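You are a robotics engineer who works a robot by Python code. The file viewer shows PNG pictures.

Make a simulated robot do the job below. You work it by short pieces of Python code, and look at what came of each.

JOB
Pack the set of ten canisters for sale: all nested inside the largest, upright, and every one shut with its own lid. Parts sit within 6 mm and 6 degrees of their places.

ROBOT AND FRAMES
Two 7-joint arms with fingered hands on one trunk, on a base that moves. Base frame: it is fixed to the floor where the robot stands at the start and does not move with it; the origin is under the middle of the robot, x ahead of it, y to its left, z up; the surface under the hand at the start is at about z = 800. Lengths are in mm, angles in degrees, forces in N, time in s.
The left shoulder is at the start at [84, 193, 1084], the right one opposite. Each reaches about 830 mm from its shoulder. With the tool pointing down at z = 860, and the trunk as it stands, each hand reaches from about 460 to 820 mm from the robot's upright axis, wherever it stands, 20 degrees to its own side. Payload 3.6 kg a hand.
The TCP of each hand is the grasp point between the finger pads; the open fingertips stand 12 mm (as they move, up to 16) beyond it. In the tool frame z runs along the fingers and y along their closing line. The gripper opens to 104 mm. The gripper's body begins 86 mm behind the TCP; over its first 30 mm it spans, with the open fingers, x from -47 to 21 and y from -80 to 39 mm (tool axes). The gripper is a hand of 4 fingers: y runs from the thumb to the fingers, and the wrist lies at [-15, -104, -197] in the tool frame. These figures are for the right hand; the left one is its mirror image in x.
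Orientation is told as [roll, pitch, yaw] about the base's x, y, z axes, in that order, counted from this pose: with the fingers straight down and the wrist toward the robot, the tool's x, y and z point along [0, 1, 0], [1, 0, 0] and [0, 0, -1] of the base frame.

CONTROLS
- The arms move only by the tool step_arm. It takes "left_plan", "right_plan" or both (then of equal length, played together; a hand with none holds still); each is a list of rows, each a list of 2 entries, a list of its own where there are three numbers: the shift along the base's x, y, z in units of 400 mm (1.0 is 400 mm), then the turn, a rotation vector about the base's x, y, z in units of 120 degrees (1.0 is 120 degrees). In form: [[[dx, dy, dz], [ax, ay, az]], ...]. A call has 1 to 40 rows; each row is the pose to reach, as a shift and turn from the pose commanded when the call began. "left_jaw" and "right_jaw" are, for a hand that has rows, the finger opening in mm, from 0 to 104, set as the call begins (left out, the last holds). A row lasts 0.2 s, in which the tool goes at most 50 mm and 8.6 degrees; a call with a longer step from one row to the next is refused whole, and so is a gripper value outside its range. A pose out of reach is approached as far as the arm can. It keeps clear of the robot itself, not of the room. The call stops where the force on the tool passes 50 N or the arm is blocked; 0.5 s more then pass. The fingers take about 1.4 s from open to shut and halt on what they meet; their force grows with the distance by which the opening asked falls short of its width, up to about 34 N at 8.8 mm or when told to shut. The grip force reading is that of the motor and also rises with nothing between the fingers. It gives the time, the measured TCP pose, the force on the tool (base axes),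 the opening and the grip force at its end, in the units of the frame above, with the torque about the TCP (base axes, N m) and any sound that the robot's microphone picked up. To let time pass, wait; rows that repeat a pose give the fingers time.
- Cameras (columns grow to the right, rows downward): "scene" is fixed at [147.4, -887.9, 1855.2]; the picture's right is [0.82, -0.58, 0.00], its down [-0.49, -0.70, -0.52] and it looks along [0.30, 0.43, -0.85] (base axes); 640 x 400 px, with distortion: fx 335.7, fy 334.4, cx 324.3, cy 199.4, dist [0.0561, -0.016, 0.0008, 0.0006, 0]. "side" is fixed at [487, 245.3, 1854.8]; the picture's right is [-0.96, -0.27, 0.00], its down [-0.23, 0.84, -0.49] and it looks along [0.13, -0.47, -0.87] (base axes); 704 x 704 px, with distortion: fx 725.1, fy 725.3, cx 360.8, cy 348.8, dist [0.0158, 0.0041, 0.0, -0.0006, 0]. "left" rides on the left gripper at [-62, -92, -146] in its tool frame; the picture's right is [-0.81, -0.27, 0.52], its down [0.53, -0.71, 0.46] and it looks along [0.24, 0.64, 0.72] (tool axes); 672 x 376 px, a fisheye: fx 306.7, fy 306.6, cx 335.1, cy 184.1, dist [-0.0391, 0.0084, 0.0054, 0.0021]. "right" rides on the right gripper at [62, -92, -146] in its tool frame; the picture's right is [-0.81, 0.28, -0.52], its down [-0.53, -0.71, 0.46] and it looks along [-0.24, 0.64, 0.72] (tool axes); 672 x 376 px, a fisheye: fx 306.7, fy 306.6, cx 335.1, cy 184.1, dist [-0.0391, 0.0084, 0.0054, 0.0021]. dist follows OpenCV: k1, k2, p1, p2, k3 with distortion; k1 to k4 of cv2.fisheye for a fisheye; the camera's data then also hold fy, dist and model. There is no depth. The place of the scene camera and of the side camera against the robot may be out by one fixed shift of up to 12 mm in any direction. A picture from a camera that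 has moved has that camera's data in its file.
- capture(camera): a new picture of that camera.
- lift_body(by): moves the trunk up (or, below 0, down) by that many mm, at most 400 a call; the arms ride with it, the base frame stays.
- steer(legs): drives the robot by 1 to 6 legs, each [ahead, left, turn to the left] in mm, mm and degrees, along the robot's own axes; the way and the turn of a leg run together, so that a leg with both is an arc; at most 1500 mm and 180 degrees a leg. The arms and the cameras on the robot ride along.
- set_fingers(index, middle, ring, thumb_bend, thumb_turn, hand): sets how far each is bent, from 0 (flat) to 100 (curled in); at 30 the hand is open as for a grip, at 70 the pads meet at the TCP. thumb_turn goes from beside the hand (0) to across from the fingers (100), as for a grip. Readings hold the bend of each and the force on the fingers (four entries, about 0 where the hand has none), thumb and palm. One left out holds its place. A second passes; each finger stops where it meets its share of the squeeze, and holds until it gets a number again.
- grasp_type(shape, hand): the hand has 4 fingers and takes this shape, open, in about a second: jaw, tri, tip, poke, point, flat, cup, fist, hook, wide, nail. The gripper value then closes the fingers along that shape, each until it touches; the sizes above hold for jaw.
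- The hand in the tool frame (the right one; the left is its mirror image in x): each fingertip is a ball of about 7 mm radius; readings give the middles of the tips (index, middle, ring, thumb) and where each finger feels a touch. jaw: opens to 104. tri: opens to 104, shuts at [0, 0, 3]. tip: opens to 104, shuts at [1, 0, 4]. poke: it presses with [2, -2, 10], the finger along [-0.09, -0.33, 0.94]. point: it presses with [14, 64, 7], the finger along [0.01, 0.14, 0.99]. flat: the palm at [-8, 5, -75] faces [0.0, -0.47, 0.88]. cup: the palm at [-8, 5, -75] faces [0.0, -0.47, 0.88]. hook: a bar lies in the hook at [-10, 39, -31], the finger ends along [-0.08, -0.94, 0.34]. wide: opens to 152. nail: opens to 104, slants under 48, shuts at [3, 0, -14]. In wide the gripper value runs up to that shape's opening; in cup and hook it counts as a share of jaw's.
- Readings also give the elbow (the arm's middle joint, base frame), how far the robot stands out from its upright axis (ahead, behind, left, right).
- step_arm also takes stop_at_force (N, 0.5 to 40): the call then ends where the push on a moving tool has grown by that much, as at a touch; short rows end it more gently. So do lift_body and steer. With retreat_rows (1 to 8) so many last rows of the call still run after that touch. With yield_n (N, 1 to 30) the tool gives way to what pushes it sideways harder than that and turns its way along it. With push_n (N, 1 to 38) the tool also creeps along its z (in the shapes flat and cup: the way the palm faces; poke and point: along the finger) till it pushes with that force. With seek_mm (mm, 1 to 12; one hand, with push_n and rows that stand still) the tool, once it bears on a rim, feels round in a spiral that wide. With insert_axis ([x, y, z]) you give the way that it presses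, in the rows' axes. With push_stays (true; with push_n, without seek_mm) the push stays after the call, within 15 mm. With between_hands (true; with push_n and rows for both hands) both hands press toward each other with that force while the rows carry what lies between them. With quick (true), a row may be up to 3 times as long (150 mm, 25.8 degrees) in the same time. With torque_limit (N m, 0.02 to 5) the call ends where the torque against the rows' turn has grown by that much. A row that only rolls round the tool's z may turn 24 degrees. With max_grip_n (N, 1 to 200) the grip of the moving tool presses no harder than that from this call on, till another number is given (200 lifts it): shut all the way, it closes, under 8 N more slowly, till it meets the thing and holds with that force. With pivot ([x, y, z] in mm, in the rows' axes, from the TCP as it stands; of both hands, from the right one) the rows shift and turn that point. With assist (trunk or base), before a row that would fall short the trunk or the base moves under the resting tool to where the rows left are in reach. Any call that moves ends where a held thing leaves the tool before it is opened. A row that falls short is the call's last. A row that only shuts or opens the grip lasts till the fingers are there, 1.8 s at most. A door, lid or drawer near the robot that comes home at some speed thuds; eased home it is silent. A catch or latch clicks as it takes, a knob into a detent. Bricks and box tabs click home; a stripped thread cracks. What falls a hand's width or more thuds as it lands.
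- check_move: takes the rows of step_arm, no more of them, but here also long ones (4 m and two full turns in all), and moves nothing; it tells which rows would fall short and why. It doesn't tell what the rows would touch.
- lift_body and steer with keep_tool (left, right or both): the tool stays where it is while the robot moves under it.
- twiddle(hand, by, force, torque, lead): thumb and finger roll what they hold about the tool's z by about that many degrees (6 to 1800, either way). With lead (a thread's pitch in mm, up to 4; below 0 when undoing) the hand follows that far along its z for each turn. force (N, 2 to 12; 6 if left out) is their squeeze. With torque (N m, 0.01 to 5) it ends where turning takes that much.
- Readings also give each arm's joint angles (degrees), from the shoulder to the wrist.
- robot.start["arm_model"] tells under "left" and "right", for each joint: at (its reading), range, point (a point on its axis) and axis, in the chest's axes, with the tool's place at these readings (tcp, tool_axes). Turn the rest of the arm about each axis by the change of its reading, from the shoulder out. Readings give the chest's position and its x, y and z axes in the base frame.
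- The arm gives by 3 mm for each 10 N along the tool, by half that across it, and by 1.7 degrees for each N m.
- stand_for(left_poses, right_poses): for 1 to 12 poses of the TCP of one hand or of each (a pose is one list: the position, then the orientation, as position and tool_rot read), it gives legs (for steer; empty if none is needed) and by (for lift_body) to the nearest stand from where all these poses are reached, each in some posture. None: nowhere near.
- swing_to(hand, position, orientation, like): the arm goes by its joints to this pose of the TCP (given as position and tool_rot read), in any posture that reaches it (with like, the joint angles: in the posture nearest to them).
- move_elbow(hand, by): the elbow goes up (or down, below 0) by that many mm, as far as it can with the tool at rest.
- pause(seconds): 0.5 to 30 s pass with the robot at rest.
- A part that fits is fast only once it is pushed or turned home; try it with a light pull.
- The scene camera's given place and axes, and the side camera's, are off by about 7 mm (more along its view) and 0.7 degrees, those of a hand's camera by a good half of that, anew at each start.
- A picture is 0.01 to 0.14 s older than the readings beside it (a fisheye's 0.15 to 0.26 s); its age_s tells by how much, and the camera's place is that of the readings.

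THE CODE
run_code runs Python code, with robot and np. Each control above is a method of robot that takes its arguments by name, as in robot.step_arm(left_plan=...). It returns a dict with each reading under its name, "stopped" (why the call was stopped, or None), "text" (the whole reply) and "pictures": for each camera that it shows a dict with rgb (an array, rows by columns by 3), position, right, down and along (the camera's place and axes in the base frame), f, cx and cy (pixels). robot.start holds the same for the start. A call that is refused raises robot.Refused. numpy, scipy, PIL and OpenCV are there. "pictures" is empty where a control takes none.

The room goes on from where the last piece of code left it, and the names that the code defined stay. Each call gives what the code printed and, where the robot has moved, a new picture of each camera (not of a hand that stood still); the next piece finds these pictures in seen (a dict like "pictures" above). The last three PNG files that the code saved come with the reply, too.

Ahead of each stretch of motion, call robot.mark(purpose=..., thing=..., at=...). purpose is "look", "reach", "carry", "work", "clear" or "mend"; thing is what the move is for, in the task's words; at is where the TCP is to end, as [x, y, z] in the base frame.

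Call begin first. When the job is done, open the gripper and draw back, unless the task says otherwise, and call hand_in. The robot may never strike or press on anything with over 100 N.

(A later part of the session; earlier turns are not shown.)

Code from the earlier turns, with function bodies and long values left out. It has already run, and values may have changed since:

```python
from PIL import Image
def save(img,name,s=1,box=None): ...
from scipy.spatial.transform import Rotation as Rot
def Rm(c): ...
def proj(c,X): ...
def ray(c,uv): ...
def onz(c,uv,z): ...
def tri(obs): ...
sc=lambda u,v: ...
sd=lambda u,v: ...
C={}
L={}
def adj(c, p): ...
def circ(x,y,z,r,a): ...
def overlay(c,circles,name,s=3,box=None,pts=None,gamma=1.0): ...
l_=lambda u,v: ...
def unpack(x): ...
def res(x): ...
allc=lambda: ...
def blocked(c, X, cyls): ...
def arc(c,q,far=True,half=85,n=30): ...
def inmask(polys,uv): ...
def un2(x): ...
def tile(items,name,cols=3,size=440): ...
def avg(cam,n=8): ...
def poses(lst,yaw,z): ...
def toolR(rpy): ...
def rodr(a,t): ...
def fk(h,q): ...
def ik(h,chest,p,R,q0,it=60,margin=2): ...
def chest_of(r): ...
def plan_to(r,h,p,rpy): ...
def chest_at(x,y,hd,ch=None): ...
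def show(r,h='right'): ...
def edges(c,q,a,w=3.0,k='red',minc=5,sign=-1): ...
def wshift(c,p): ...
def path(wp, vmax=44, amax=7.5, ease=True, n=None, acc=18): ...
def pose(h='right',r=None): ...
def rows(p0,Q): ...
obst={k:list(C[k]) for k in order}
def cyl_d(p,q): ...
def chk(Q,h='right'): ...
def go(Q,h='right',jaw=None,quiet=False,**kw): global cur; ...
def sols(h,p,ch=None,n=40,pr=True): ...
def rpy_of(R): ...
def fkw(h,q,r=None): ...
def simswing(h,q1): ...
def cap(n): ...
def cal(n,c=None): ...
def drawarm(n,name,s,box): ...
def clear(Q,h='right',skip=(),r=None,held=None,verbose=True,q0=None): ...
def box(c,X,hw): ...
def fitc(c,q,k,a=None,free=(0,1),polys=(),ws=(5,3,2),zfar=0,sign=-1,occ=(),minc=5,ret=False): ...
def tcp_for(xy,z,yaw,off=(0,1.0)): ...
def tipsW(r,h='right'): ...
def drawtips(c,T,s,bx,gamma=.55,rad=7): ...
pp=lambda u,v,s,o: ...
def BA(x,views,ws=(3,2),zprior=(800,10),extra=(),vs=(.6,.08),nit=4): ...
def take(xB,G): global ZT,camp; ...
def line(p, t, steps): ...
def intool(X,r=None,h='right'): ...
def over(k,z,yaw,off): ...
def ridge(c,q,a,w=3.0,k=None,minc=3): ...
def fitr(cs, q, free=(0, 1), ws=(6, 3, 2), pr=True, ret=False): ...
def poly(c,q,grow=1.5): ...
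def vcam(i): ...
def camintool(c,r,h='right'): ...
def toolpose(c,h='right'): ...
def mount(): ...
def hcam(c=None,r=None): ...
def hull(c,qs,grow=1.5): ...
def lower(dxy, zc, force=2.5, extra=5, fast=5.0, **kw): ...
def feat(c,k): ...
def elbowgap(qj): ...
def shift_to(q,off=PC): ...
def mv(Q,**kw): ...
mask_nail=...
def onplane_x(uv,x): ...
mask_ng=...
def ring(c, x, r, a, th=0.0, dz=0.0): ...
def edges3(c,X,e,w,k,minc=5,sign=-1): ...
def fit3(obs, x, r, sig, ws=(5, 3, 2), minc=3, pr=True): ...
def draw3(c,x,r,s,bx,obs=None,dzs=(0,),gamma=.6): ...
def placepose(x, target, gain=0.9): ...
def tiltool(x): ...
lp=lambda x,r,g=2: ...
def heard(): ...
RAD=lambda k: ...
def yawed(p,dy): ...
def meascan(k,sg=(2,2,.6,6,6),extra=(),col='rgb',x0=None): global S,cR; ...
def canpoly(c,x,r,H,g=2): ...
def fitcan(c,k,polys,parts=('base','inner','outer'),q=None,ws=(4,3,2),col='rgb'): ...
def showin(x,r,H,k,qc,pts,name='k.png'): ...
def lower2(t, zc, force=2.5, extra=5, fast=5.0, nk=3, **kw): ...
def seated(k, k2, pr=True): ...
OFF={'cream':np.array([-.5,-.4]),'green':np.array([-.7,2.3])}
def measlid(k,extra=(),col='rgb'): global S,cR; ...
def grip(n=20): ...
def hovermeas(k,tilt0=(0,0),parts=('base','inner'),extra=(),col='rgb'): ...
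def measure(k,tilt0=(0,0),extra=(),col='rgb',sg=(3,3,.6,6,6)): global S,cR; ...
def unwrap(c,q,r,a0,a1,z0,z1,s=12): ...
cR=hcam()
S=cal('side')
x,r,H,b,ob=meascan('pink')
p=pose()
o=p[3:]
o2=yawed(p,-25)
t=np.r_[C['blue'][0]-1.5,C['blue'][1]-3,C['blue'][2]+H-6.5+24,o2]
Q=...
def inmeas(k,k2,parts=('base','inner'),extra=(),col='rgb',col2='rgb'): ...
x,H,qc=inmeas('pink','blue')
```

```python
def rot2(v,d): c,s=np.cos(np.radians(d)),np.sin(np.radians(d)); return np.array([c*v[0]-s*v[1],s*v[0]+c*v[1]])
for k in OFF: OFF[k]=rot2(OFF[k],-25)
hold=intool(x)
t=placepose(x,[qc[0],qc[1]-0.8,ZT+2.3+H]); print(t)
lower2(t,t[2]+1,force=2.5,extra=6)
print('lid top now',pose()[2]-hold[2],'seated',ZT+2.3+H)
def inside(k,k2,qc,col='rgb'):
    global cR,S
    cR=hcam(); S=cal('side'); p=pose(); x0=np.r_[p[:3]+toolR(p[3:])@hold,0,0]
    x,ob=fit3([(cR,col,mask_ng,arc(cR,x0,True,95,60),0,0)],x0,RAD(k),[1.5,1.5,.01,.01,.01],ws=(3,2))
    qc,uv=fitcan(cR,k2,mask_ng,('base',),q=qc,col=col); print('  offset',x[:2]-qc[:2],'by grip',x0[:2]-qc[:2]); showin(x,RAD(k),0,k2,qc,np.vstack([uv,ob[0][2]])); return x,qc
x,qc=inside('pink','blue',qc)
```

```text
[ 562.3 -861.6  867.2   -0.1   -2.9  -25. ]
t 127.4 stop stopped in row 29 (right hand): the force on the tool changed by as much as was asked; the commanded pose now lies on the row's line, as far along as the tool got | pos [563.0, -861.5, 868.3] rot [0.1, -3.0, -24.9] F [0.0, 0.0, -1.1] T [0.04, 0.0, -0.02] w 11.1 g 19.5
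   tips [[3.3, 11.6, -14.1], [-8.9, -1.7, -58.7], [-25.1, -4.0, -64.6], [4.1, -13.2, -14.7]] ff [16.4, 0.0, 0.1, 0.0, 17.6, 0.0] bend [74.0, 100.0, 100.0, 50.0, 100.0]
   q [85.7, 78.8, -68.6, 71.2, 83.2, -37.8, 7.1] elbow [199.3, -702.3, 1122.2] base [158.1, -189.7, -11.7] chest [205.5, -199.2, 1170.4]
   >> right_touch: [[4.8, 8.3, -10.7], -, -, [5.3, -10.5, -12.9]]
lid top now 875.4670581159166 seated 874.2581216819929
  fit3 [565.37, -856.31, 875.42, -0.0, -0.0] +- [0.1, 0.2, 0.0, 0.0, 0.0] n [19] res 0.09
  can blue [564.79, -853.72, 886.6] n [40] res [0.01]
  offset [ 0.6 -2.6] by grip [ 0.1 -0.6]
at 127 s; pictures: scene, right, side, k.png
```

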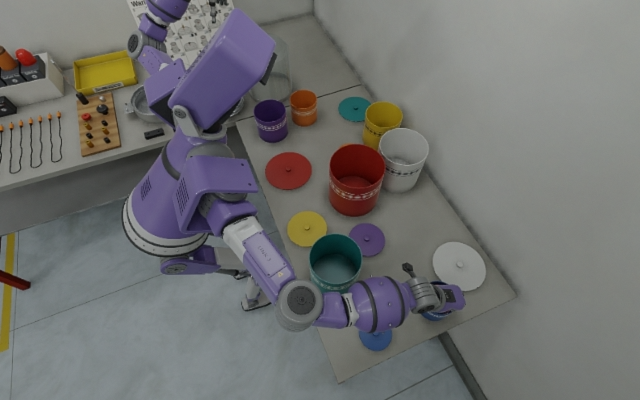

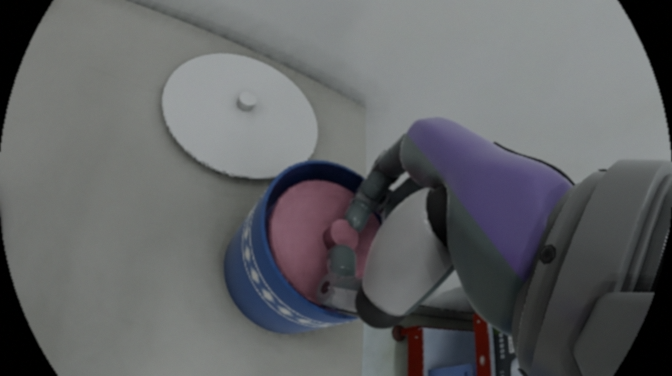

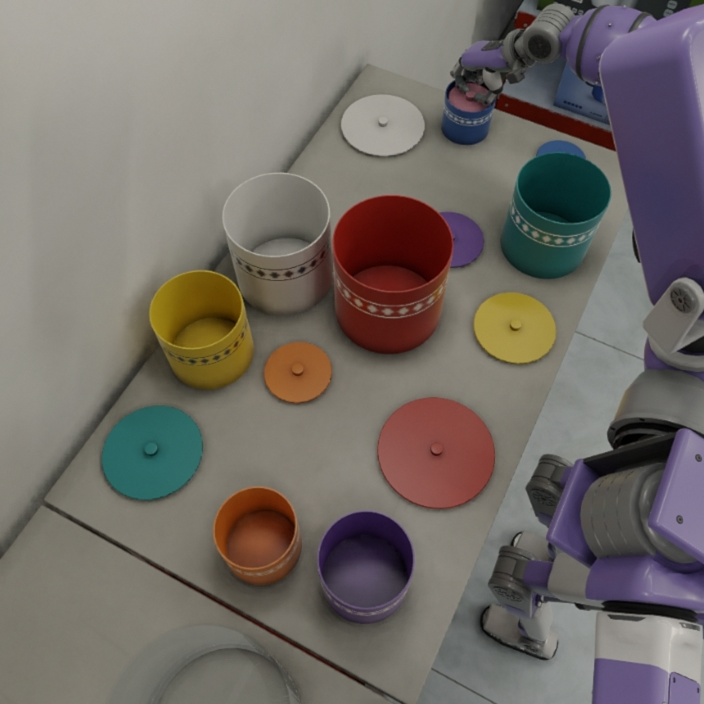

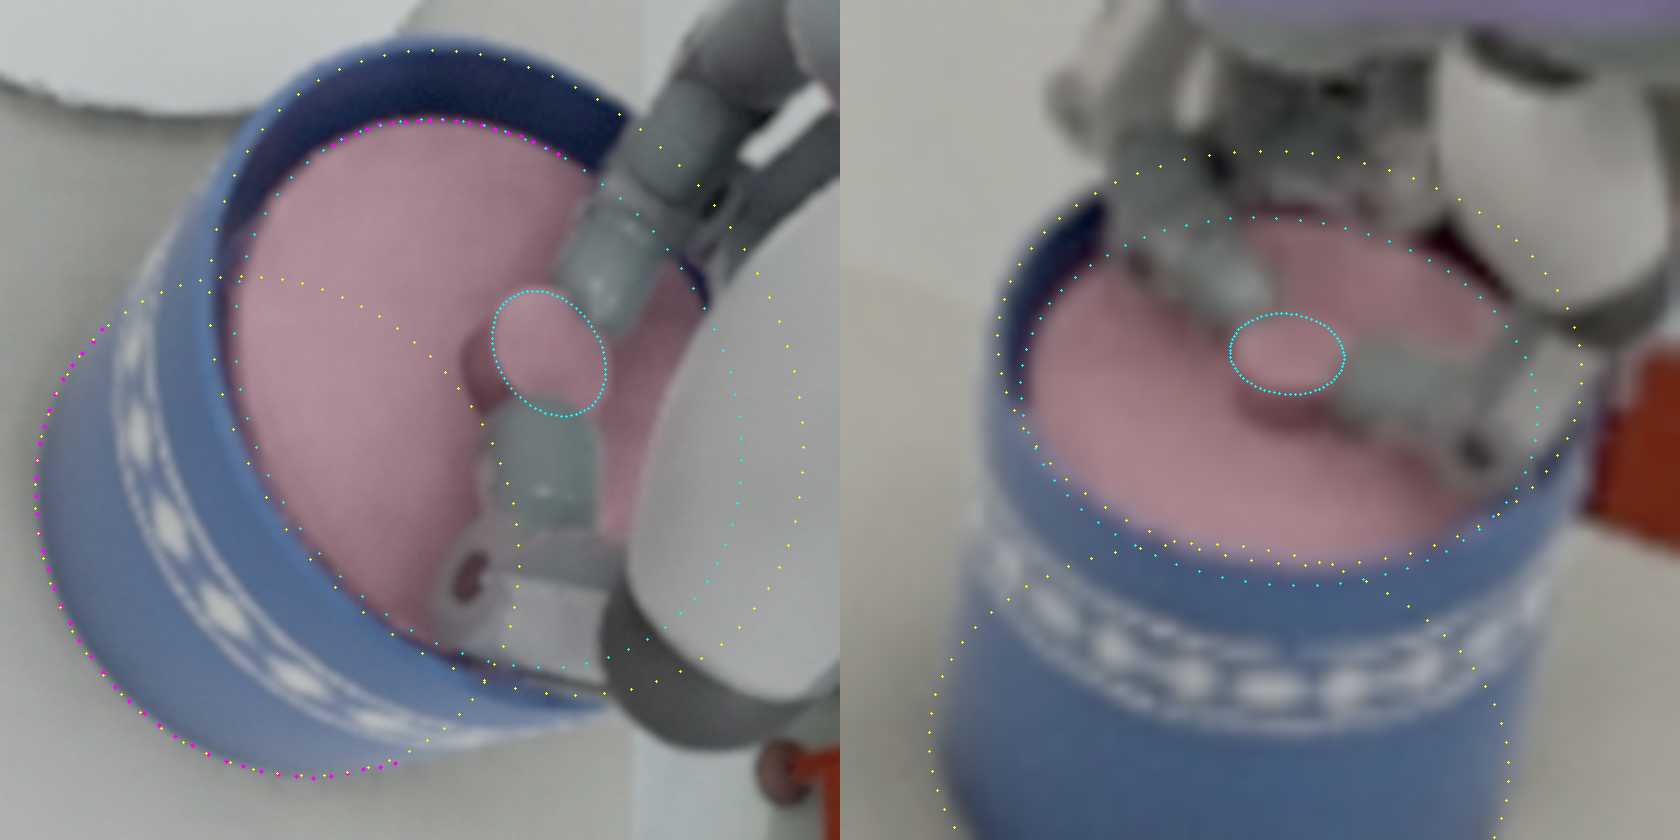

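```python
robot.mark(purpose='clear',thing='pink canister in the blue one',at=[563,-861,930])
p=pose(); a=p+[0,1.0,-.3,0,0,0]
go([a,a,a+[0,0,2,0,0,0]],jaw=19)
p=pose(); mv(path([p,p+[0,0,25,0,0,0],p+[-6,2,62,0,0,0]],acc=10),jaw=26)
cR=hcam(); S=cal('side')
def seated(k,k2,q=None,col='rgb'):
    zt=C[k][2]+4.6
    qc,uv=fitcan(cR,k2,mask_nail,('base','inner'),ws=(6,3,2),q=q,col=col)
    x,ob=fit3([(cR,col,mask_nail,arc(cR,qc,True,85,60),0,0)],np.r_[qc[:2],zt,0,0],RAD(k),[4,4,.01,.01,.01],ws=(5,3,2))
    print('  offset',x[:2]-qc[:2]); showin(x,RAD(k),0,k2,qc,np.vstack([uv,ob[0][2]])); return x,qc
x,qc=seated('pink','blue',qc)
```

```text
t 128.4 stop None | pos [565.2, -860.3, 870.7] rot [0.1, -3.1, -24.9] F [0.8, 0.5, 0.0] T [0.01, -0.06, -0.01] w 18.5 g 0.1
   tips [[3.2, 15.9, -13.9], [-8.9, -1.7, -58.7], [-25.1, -4.0, -64.6], [3.6, -18.4, -14.9]] ff [0.0, 0.1, 0.1, 0.1, 0.4, 0.0] bend [73.0, 100.0, 100.0, 50.0, 100.0]
   q [86.0, 78.8, -68.4, 71.5, 82.7, -38.2, 7.6] elbow [199.3, -702.3, 1122.2] base [158.1, -189.7, -11.7] chest [205.4, -199.1, 1170.4]
   >> right_touch: [-, -, -, [2.2, -49.5, -17.8]]
t 129.8 stop None | pos [558.2, -859.9, 930.0] rot [0.1, -3.1, -25.1] F [0.3, 0.5, 0.1] T [0.01, -0.01, 0.0] w 26.6 g 0.0
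   tips [[1.8, 20.6, -12.8], [-8.5, -3.5, -48.0], [-25.5, -7.7, -56.4], [1.6, -21.4, -14.7]] ff [0.1, 0.0, 0.1, 0.0, 0.1, 0.1] bend [71.0, 93.0, 95.0, 50.0, 100.0]
   q [90.3, 82.4, -64.2, 76.0, 81.9, -47.0, 8.1] elbow [187.5, -701.4, 1139.3] base [158.1, -189.7, -11.7] chest [205.4, -199.1, 1170.4]
  can blue [563.02, -853.44, 886.6] n [38, 45] res [-0.36, 0.15]
  fit3 [565.84, -856.12, 874.26, -0.0, 0.0] +- [0.1, 0.1, 0.0, 0.0, 0.0] n [38] res 0.07
  offset [ 2.8 -2.7]
at 130 s; pictures: scene, right, side, k.png
```

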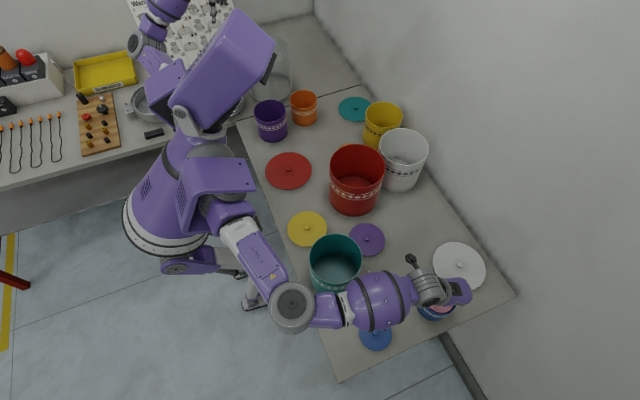

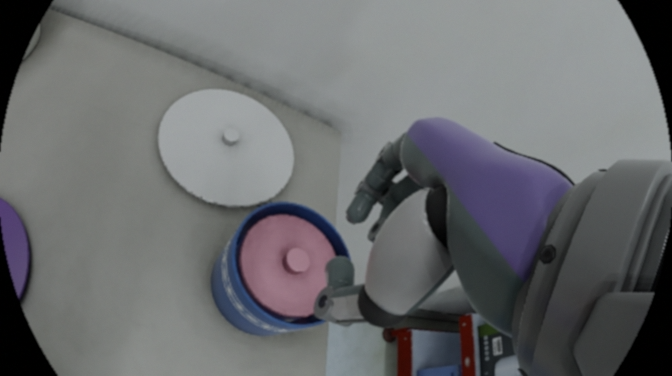

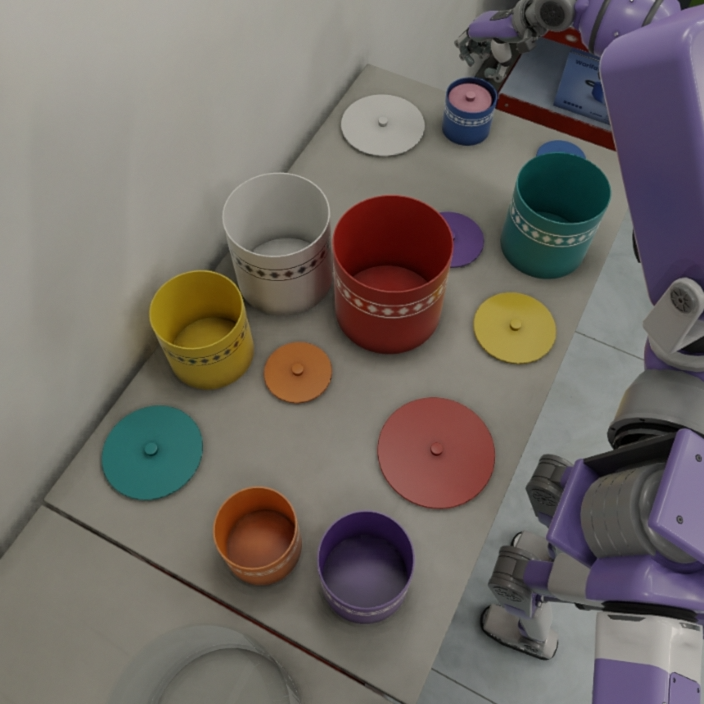

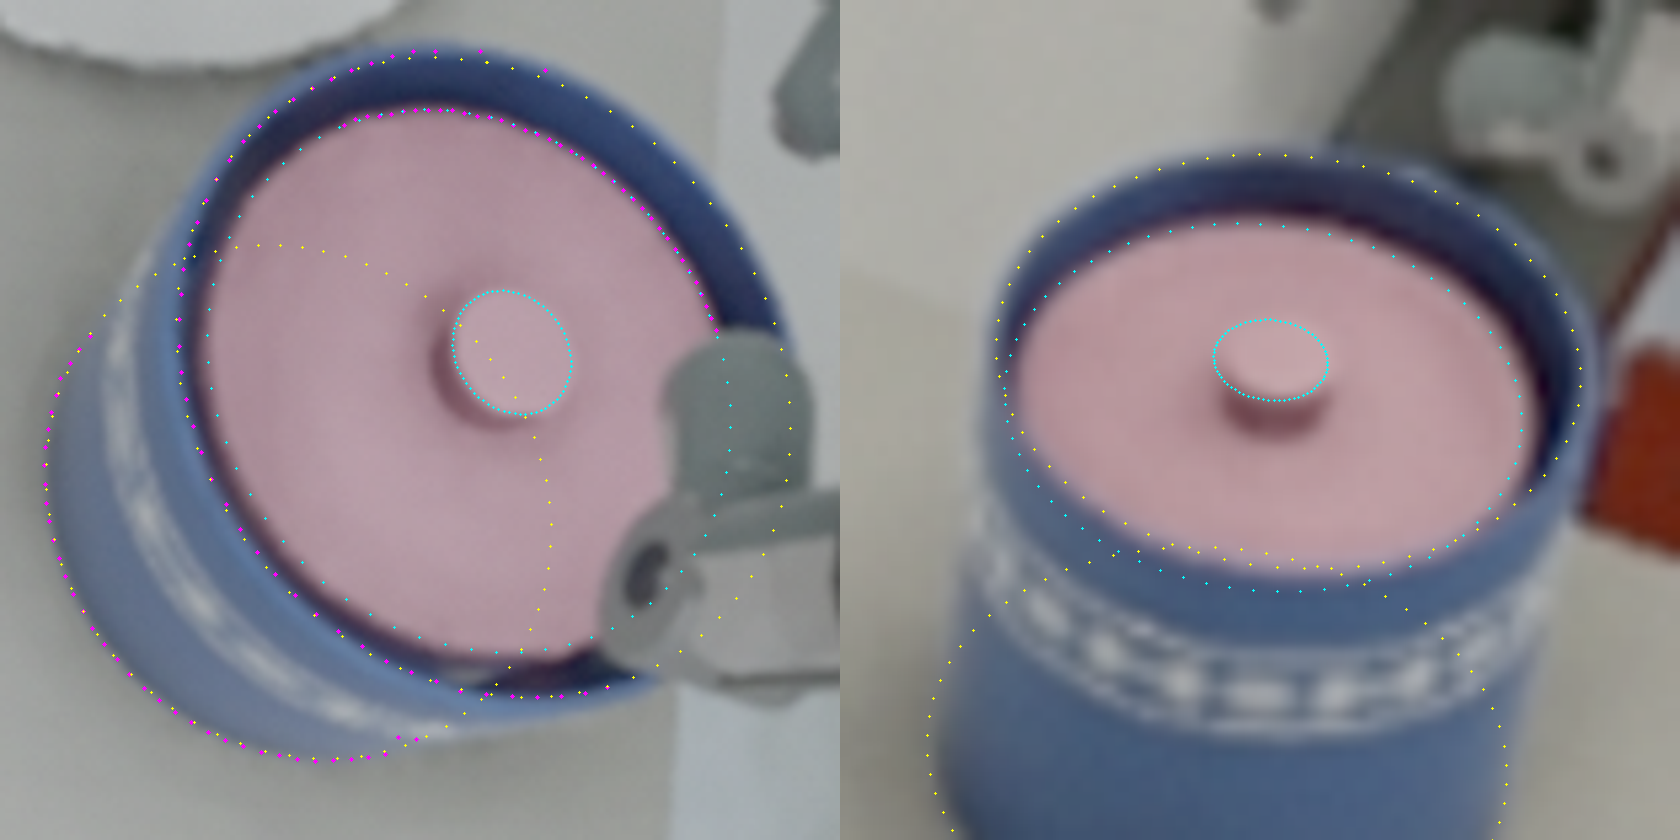

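```python
OFF['pink']=np.array([2.4,-2.3]); C['blue'][:2]=qc[:2]; obst['blue']=list(C['blue'])
PN=np.array([1.3,0.0])
def gpose(xy,z,yaw,pitch=-2.0):
    R=toolR([0,pitch,yaw]); w=R@np.array([PN[0],PN[1],-11.]); return np.r_[xy[0]-w[0],xy[1]-w[1],z,0,pitch,yaw]
def shift_to(q,off=None):
    p=pose(); w=toolR(p[3:])@np.array([PN[0],PN[1],-11.]); return np.array(q[:2])-p[:2]-w[:2]
p=pose(); t=gpose(L['blue'],832,-30)
Q=path([p,[470,-845,925,0,-2,-27],t+[12,-2,40,0,0,0],t],acc=16); clear(Q); chk(np.vstack([Q,[t-[0,0,35,0,0,0]]])); clear(np.vstack([Q,[t-[0,0,35,0,0,0]]]))
robot.mark(purpose='reach',thing='blue lid',at=[float(t[0]),float(t[1]),801])
mv(Q); x=measlid('blue')
```

```text
rows 8 ikerr 0.1 {'hand': (34, 'teal', 7), 'fore': (92, 'teal', 7), 'upper': (178, 'teal', 0)} q [ 81. 109. -92. 103.  65. -14.  36.] elbow [  61. -677. 1205.]
check: every row is in reach
rows 9 ikerr 0.2 {'hand': (28, 'teal', 8), 'fore': (78, 'teal', 8), 'upper': (178, 'teal', 0)} q [  87.  105. -101.  100.   53.  -12.   46.] elbow [  71. -683. 1184.]
t 131.8 stop None | pos [367.2, -818.3, 833.8] rot [-0.2, -2.0, -29.4] F [0.7, 1.6, 1.0] T [0.02, -0.02, -0.03] w 26.6 g 0.2
   tips [[1.8, 20.6, -12.8], [-8.5, -3.5, -48.0], [-25.5, -7.7, -56.4], [1.6, -21.4, -14.7]] ff [0.0, 0.1, 0.1, 0.0, 0.1, 0.1] bend [71.0, 93.0, 95.0, 50.0, 100.0]
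   q [83.0, 109.7, -93.2, 104.1, 65.8, -14.6, 34.8] elbow [59.4, -672.8, 1204.3] base [158.1, -189.7, -11.7] chest [207.3, -198.4, 1171.1]
  fit3 [367.55, -816.73, 808.2, 0.0, 0.0] +- [0.1, 0.1, 0.0, 0.0, 0.0] n [79] res 0.31
  in tool [ 1.6 -1.4 25.6] shift [0.  0.2]
at 132 s; pictures: scene, right, side, k.png
```

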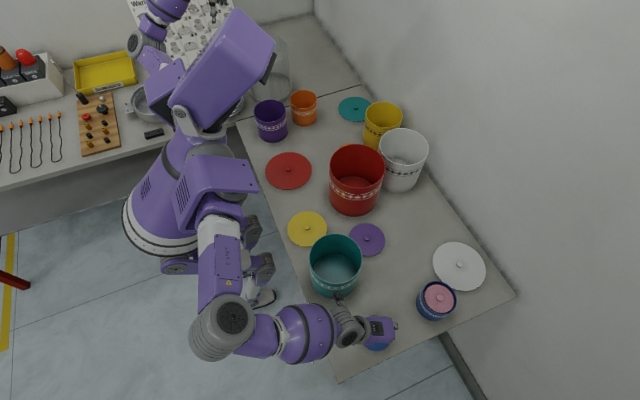

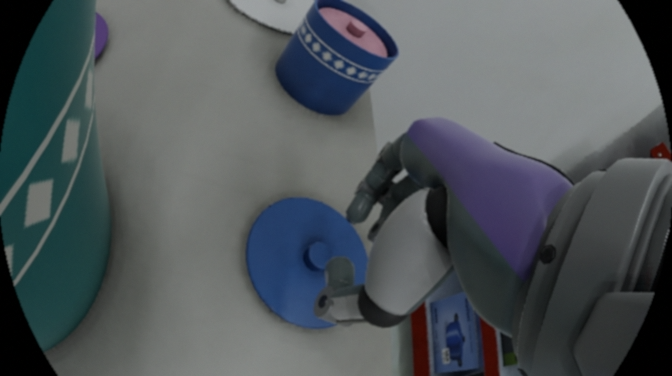

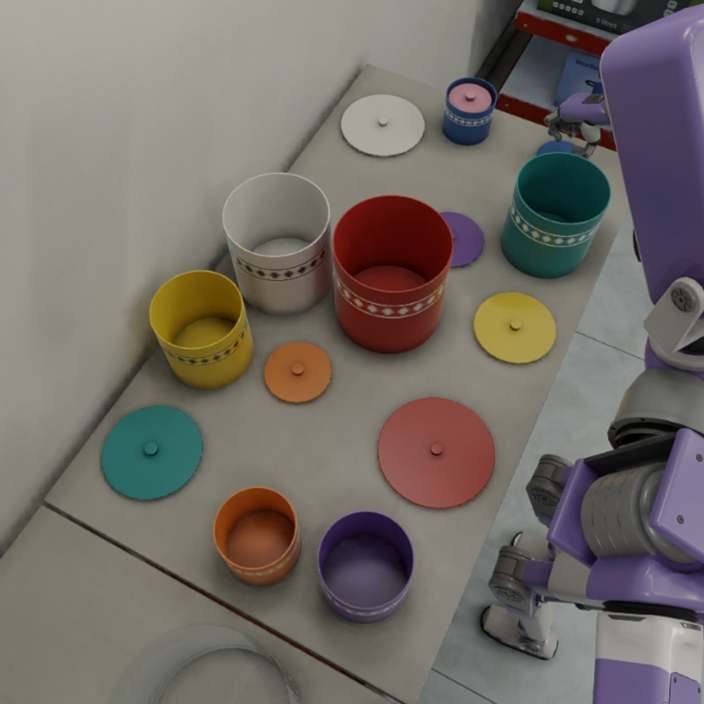

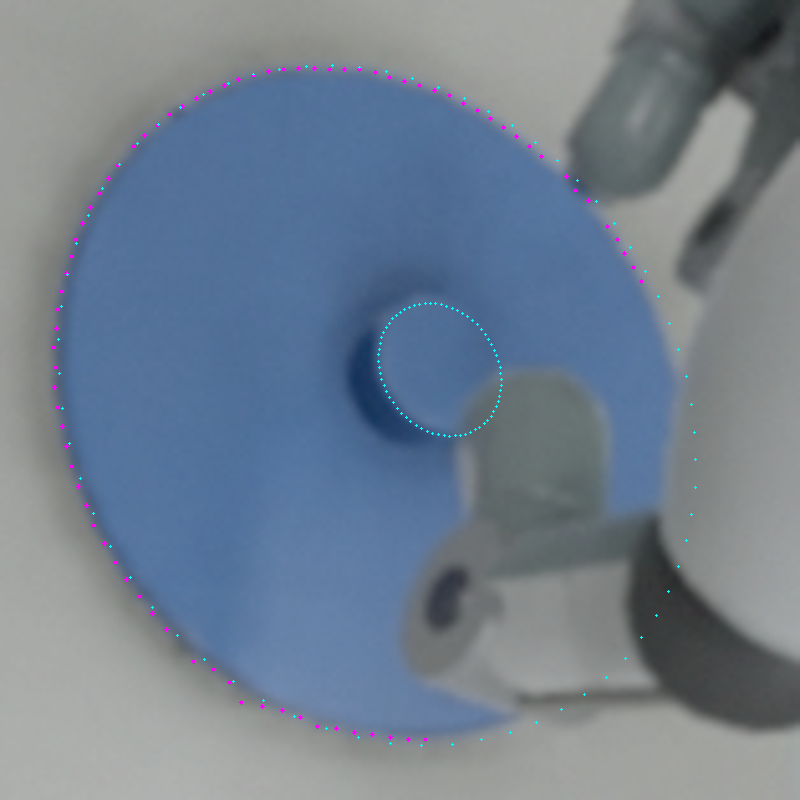

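```python
L['blue'][:2]=x[:2]
lower(shift_to(x),801.5,force=2,extra=6)
x=measlid('blue')
```

```text
t 134.9 stop stopped in row 13 (right hand): the force on the tool changed by as much as was asked; the commanded pose now lies on the row's line, as far along as the tool got | pos [365.6, -819.6, 801.7] rot [-0.4, -1.9, -29.8] F [0.5, 0.2, -0.2] T [0.01, 0.03, -0.03] w 26.6 g 0.1
   tips [[1.8, 20.6, -12.8], [-8.5, -3.5, -48.0], [-25.5, -7.7, -56.4], [1.6, -21.4, -14.7]] ff [0.0, 0.0, 0.1, 0.0, 0.6, 0.0] bend [71.0, 93.0, 95.0, 50.0, 100.0]
   q [88.3, 106.2, -101.7, 100.9, 54.6, -12.4, 44.7] elbow [67.0, -679.6, 1187.3] base [158.1, -189.7, -11.7] chest [207.3, -198.3, 1171.1]
   >> right_touch: [-, -, -, [2.5, -21.3, -6.8]]
  fit3 [368.88, -818.5, 808.2, 0.0, 0.0] +- [0.1, 0.1, 0.0, 0.0, 0.0] n [59] res 0.31
  in tool [ 2.5  2.5 -6.4] shift [ 2.9 -0.3]
at 135 s; pictures: scene, right, side, k.png
```

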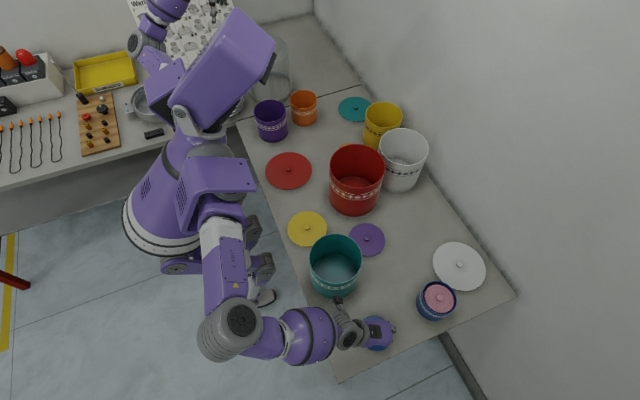

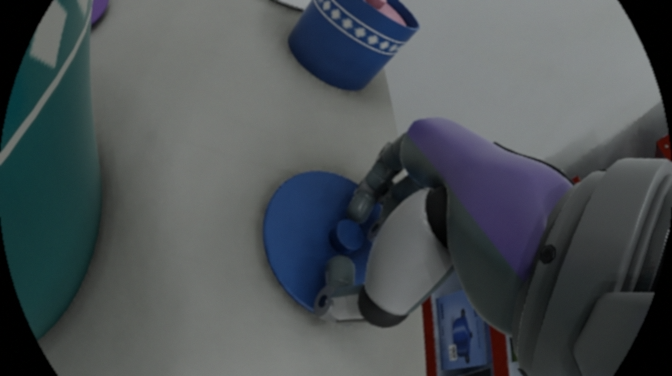

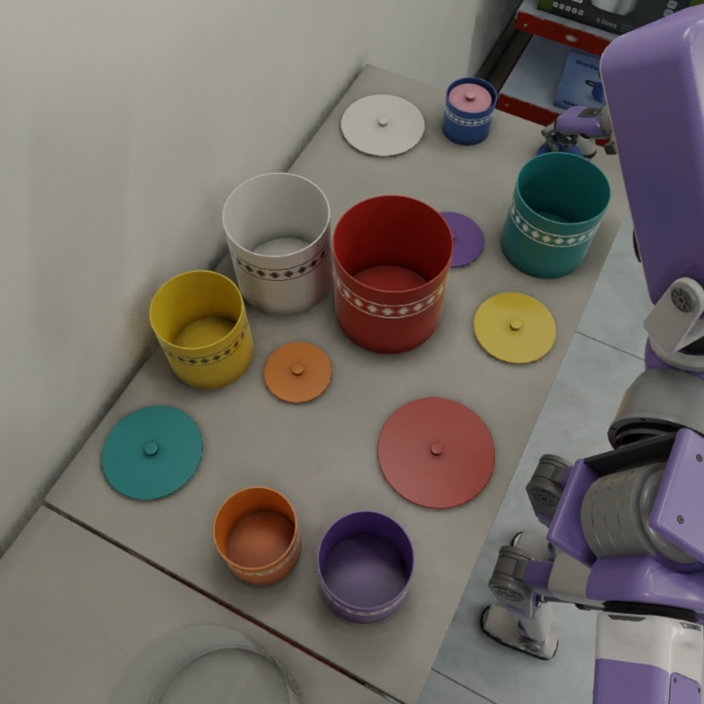

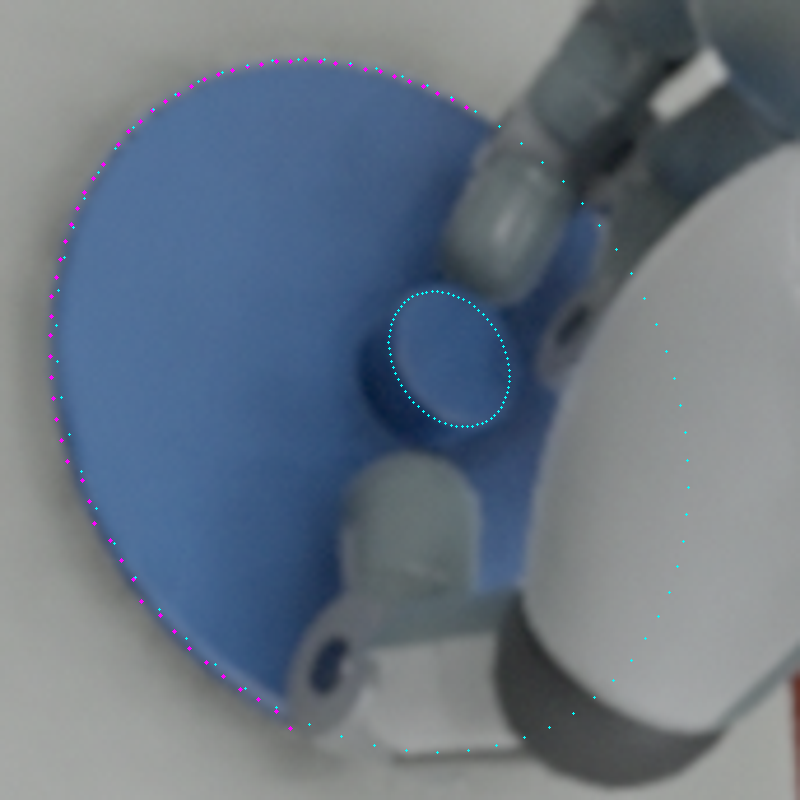

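```python
def nudge(d,up=1.0):
    p=pose(); d=np.r_[d,0,0,0,0]; mv([p+.5*d+[0,0,up,0,0,0],p+d+[0,0,up*.6,0,0,0],p+d-[0,0,.3,0,0,0]])
nudge(shift_to(x)); x=measlid('blue')
grip(20)
hold=np.array([1.5,0,-7.0]); x,r,ob=measure('blue',(2,0))
```

```text
t 135.9 stop None | pos [369.1, -820.5, 802.7] rot [-0.3, -2.1, -30.0] F [-0.3, 0.0, 1.8] T [0.04, 0.04, -0.02] w 26.2 g 0.0
   tips [[1.8, 20.6, -12.8], [-8.5, -3.5, -48.0], [-25.5, -7.7, -56.4], [1.6, -21.4, -14.7]] ff [0.0, 0.0, 0.0, 0.0, 1.2, 0.0] bend [71.0, 93.0, 95.0, 50.0, 100.0]
   q [88.6, 105.9, -101.7, 100.8, 54.3, -12.7, 45.0] elbow [69.3, -680.9, 1184.4] base [158.1, -189.7, -11.7] chest [207.2, -198.3, 1171.1]
   >> right_touch: [-, -, -, [1.0, -21.6, -6.5]]
  fit3 [370.33, -819.67, 808.2, 0.0, 0.0] +- [0.1, 0.1, 0.0, 0.0, 0.0] n [58] res 0.17
  in tool [ 1.3  0.8 -5.5] shift [ 0.9 -0.5]
t 138.0 stop None | pos [368.6, -820.5, 802.5] rot [-0.3, -2.1, -30.0] F [-0.3, -1.1, 2.5] T [-0.01, 0.0, 0.01] w 12.3 g 20.2
   tips [[4.4, 13.1, -12.6], [-8.2, -3.0, -57.8], [-24.6, -4.8, -64.7], [2.5, -15.0, -14.8]] ff [17.6, 0.0, 0.0, 0.0, 17.8, 0.0] bend [73.0, 100.0, 100.0, 50.0, 100.0]
   q [88.7, 105.9, -101.9, 100.8, 53.9, -12.6, 45.3] elbow [66.7, -683.0, 1184.6] base [158.1, -189.7, -11.7] chest [207.2, -198.2, 1171.1]
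   >> left_mean force: [0.07, -0.05, 0.04]
   >> right_mean force: [-0.56, -0.56, 3.84]
   >> right_touch: [[1.9, 8.5, -11.1], -, -, [1.5, -9.4, -12.5]]
  fit3 [369.4, -819.02, 809.32, -0.31, 0.77] +- [0.2, 0.2, 0.6, 0.4, 0.4] n [58] res 0.18
  in tool [ 1.6  0.2 -6.8] tilt [ 2.6 -0.4]
at 138 s; pictures: scene, right, side, k.png
```

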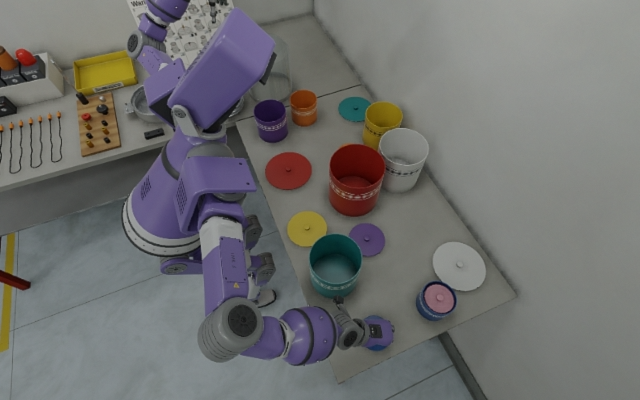

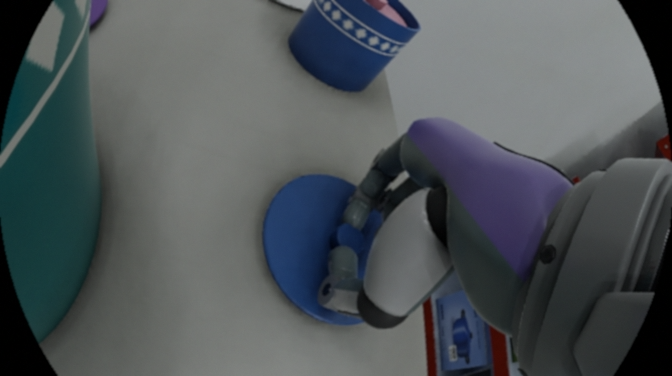

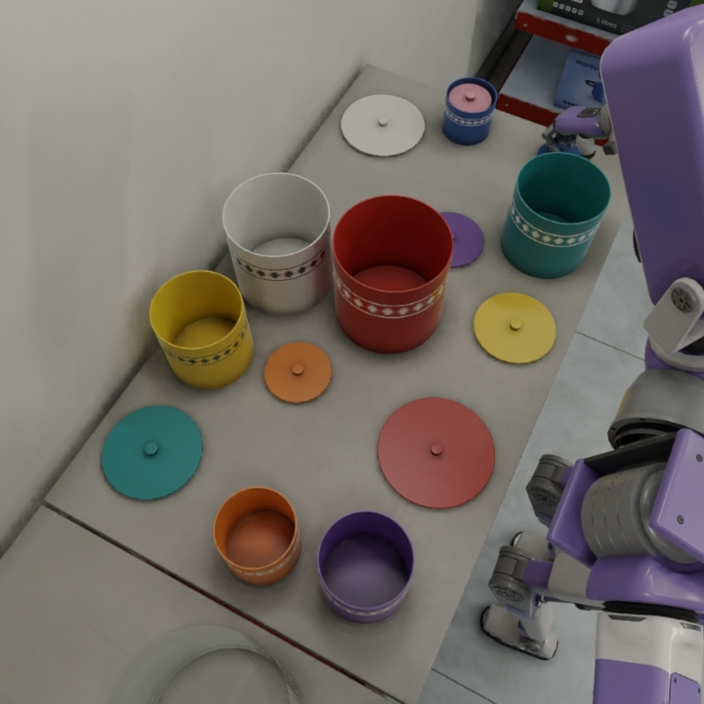

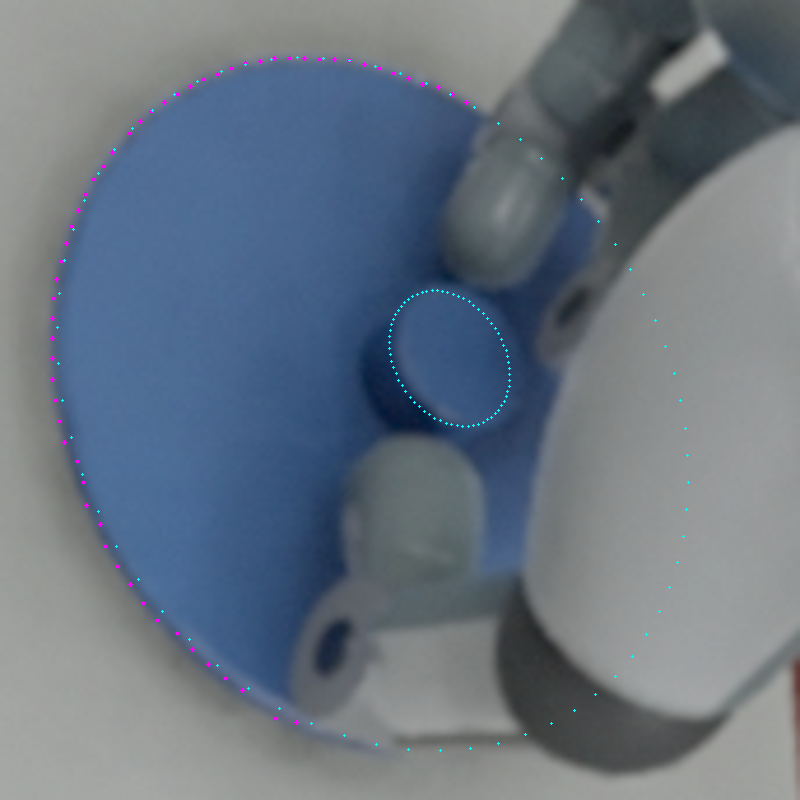

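```python
hold=intool(x); tl=tiltool(x)
def hoverpose(k,yaw,gap,H=4.5):
    # tool pose with the held part level over canister k, its underside gap above the rim
    R=toolR([tl[1]*-1*0,0,yaw]); Rl=Rot.from_rotvec(np.radians([tl[0],tl[1],0])).as_matrix(); R=R@Rl.T
    return np.r_[np.array([C[k][0],C[k][1],C[k][2]+gap+H])-R@hold,rpy_of(R)]
robot.mark(purpose='carry',thing='blue lid',at=[563,-855,882])
p=pose(); t=hoverpose('blue',-25,34); print(t)
Q=path([p,p+[2,0,35,0,0,0],[430,-830,915,*p[3:]],t+[-25,3,10,0,0,0],t],acc=12); clear(Q,held=(48,0)); chk(Q)
mv(Q); x,qc=hovermeas('blue',tl)
```

```text
[ 562.4 -854.9  918.3    0.4   -2.6  -25. ]
rows 10 ikerr 0.2 {'hand': (26, 'teal', 0), 'fore': (82, 'teal', 0), 'upper': (161, 'teal', 9), 'held': (31, 'blue', 4)} q [ 85.  81. -60.  75.  81. -47.   9.] elbow [ 190. -702. 1133.]
check: every row is in reach
t 140.4 stop None | pos [562.3, -854.4, 916.8] rot [0.5, -2.5, -24.9] F [-0.4, 0.1, 0.0] T [-0.03, 0.03, -0.01] w 11.6 g 19.9
   tips [[4.4, 13.1, -12.6], [-7.2, -2.5, -59.1], [-25.0, -4.0, -65.9], [2.5, -15.0, -14.8]] ff [16.8, 0.0, 0.1, 0.0, 16.7, 0.1] bend [74.0, 100.0, 100.0, 50.0, 100.0]
   q [84.4, 80.8, -59.0, 75.7, 80.4, -46.7, 9.1] elbow [190.6, -702.0, 1131.4] base [158.1, -189.7, -11.7] chest [207.4, -198.4, 1171.1]
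   >> right_touch: [[2.0, 8.2, -10.6], -, -, [3.0, -10.3, -12.0]]
  fit3 [562.65, -852.74, 923.52, 2.42, -1.47] +- [0.3, 0.2, 0.6, 0.4, 0.4] n [57] res 0.10
  in tool [ 1.7 -0.1 -6.7] tilt [2.2 2.3]
  can blue [564.39, -853.84, 886.6] n [39, 26] res [0.01, -0.03]
  can blue [564.46, -853.82, 886.6] n [38] res [-0.01]
  can blue [564.31, -853.87, 886.6] n [26] res [0.01]
  lid-can [-1.7  1.1] height over rim 36.9
at 140 s; pictures: scene, right, side, k.png
```

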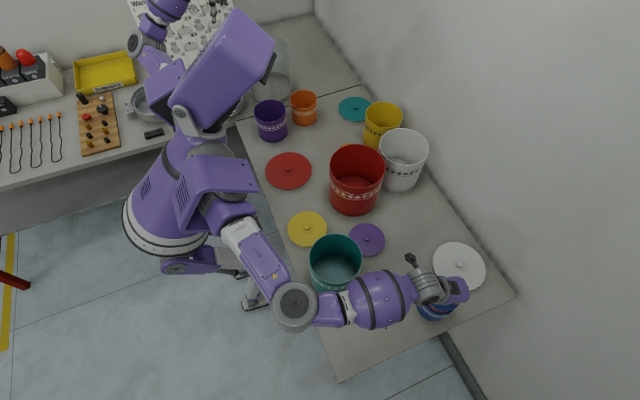

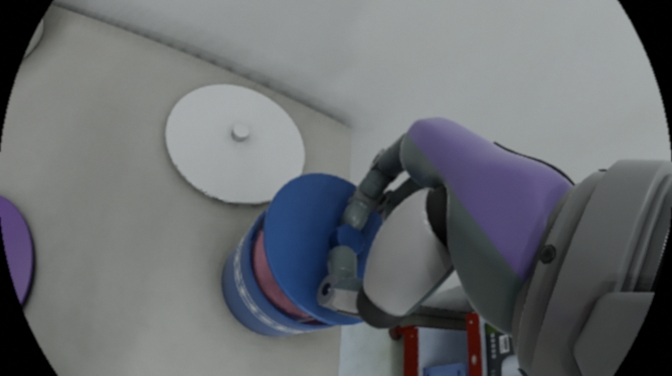

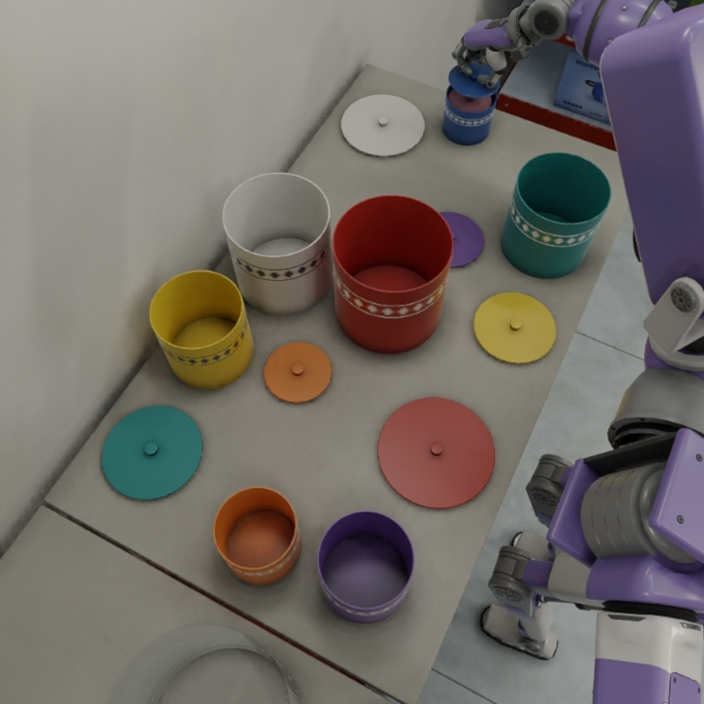

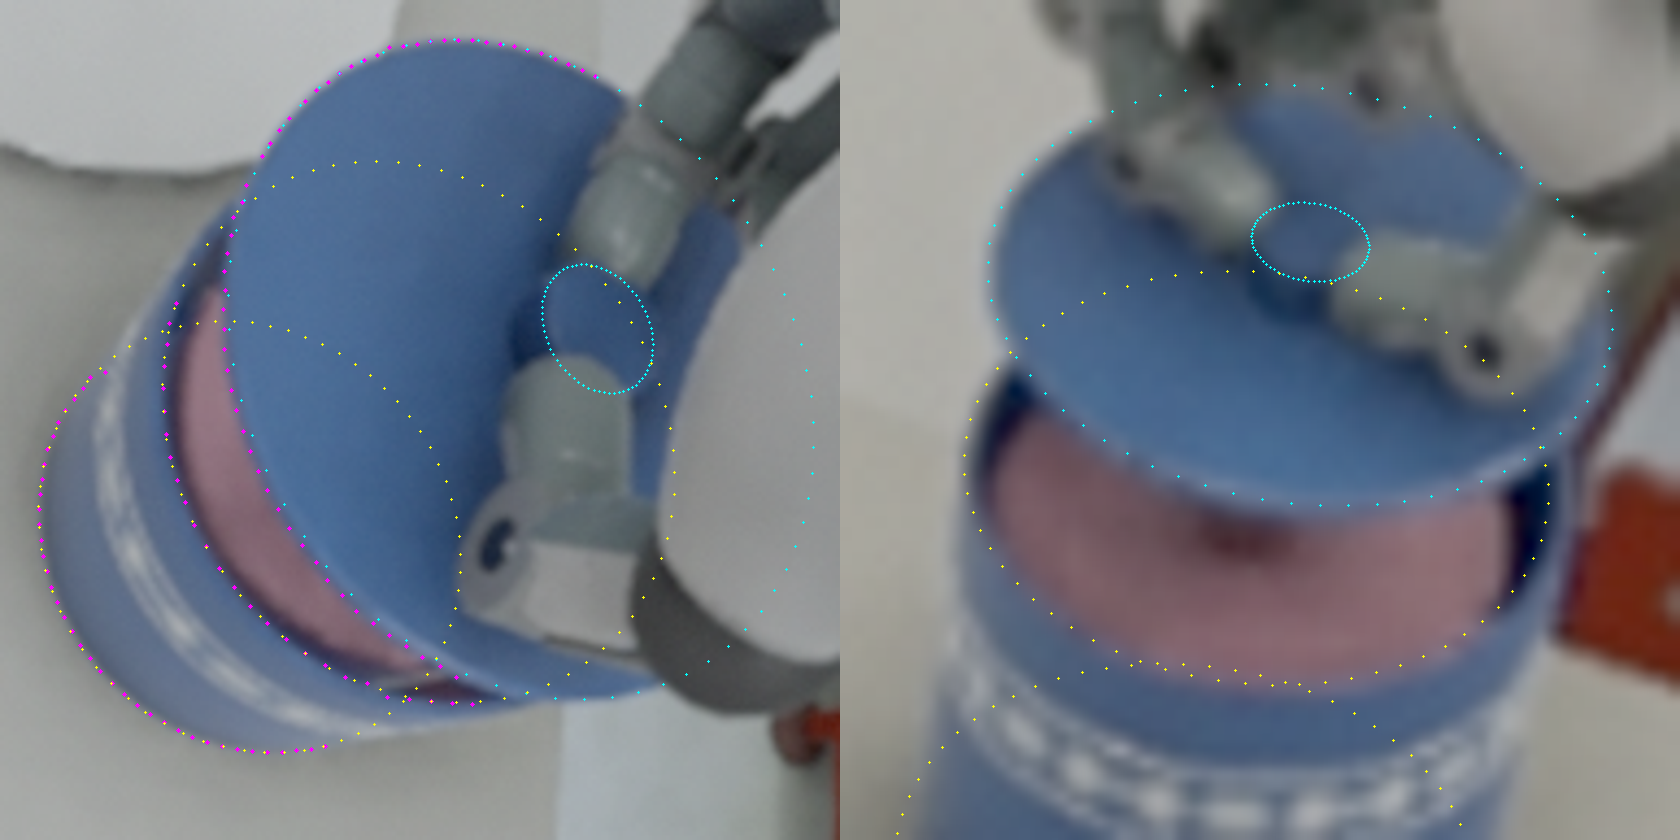

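```python
def approach(k,x,qc,gain=.8,col='rgb',extra=()):
    global hold,tl
    hold=intool(x); tl=tiltool(x)
    t=placepose(x,[qc[0],qc[1],qc[2]+4.5+5],gain=gain); mv(path([pose(),t],acc=7))
    x,r,ob=measure(k,tl,sg=(2,2,.4,.7,.7),col=col,extra=extra)
    qc,uv=fitcan(cR,k,mask_ng+[lp(x,r,3)]+list(extra),('base',),q=qc,col=col); print('lid-can',x[:2]-qc[:2],'by grip',(pose()[:3]+toolR(pose()[3:])@hold)[:2]-qc[:2],round(x[2]-qc[2],1))
    showin(x,r,0,k,qc,np.vstack([uv,ob[0][2]])); return x,qc
x,qc=approach('blue',x,qc)
```

```text
t 141.5 stop None | pos [564.4, -854.9, 888.5] rot [-1.7, -1.9, -24.5] F [-0.4, -0.3, 1.2] T [0.01, -0.03, 0.01] w 11.6 g 19.7
   tips [[4.4, 13.1, -12.6], [-7.2, -2.5, -59.1], [-25.0, -4.0, -65.9], [2.5, -15.0, -14.8]] ff [16.9, 0.1, 0.0, 0.1, 16.8, 0.1] bend [74.0, 100.0, 100.0, 50.0, 100.0]
   q [82.1, 79.3, -60.2, 75.0, 77.1, -43.9, 10.5] elbow [197.4, -702.4, 1123.9] base [158.1, -189.7, -11.7] chest [207.3, -198.5, 1171.1]
   >> right_touch: [[2.1, 9.7, -11.1], -, -, [3.2, -10.5, -11.5]]
  fit3 [564.3, -852.49, 896.18, 1.36, 0.24] +- [0.4, 0.3, 0.9, 0.4, 0.5] n [58] res 0.16
  in tool [ 1.9 -0.8 -7.8] tilt [2.7 2.8]
  can blue [563.24, -852.76, 886.6] n [40] res [0.0]
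lid-can [1.1 0.3] by grip [ 1.7 -0.3] 9.6
at 142 s; pictures: scene, right, side, k.png
```

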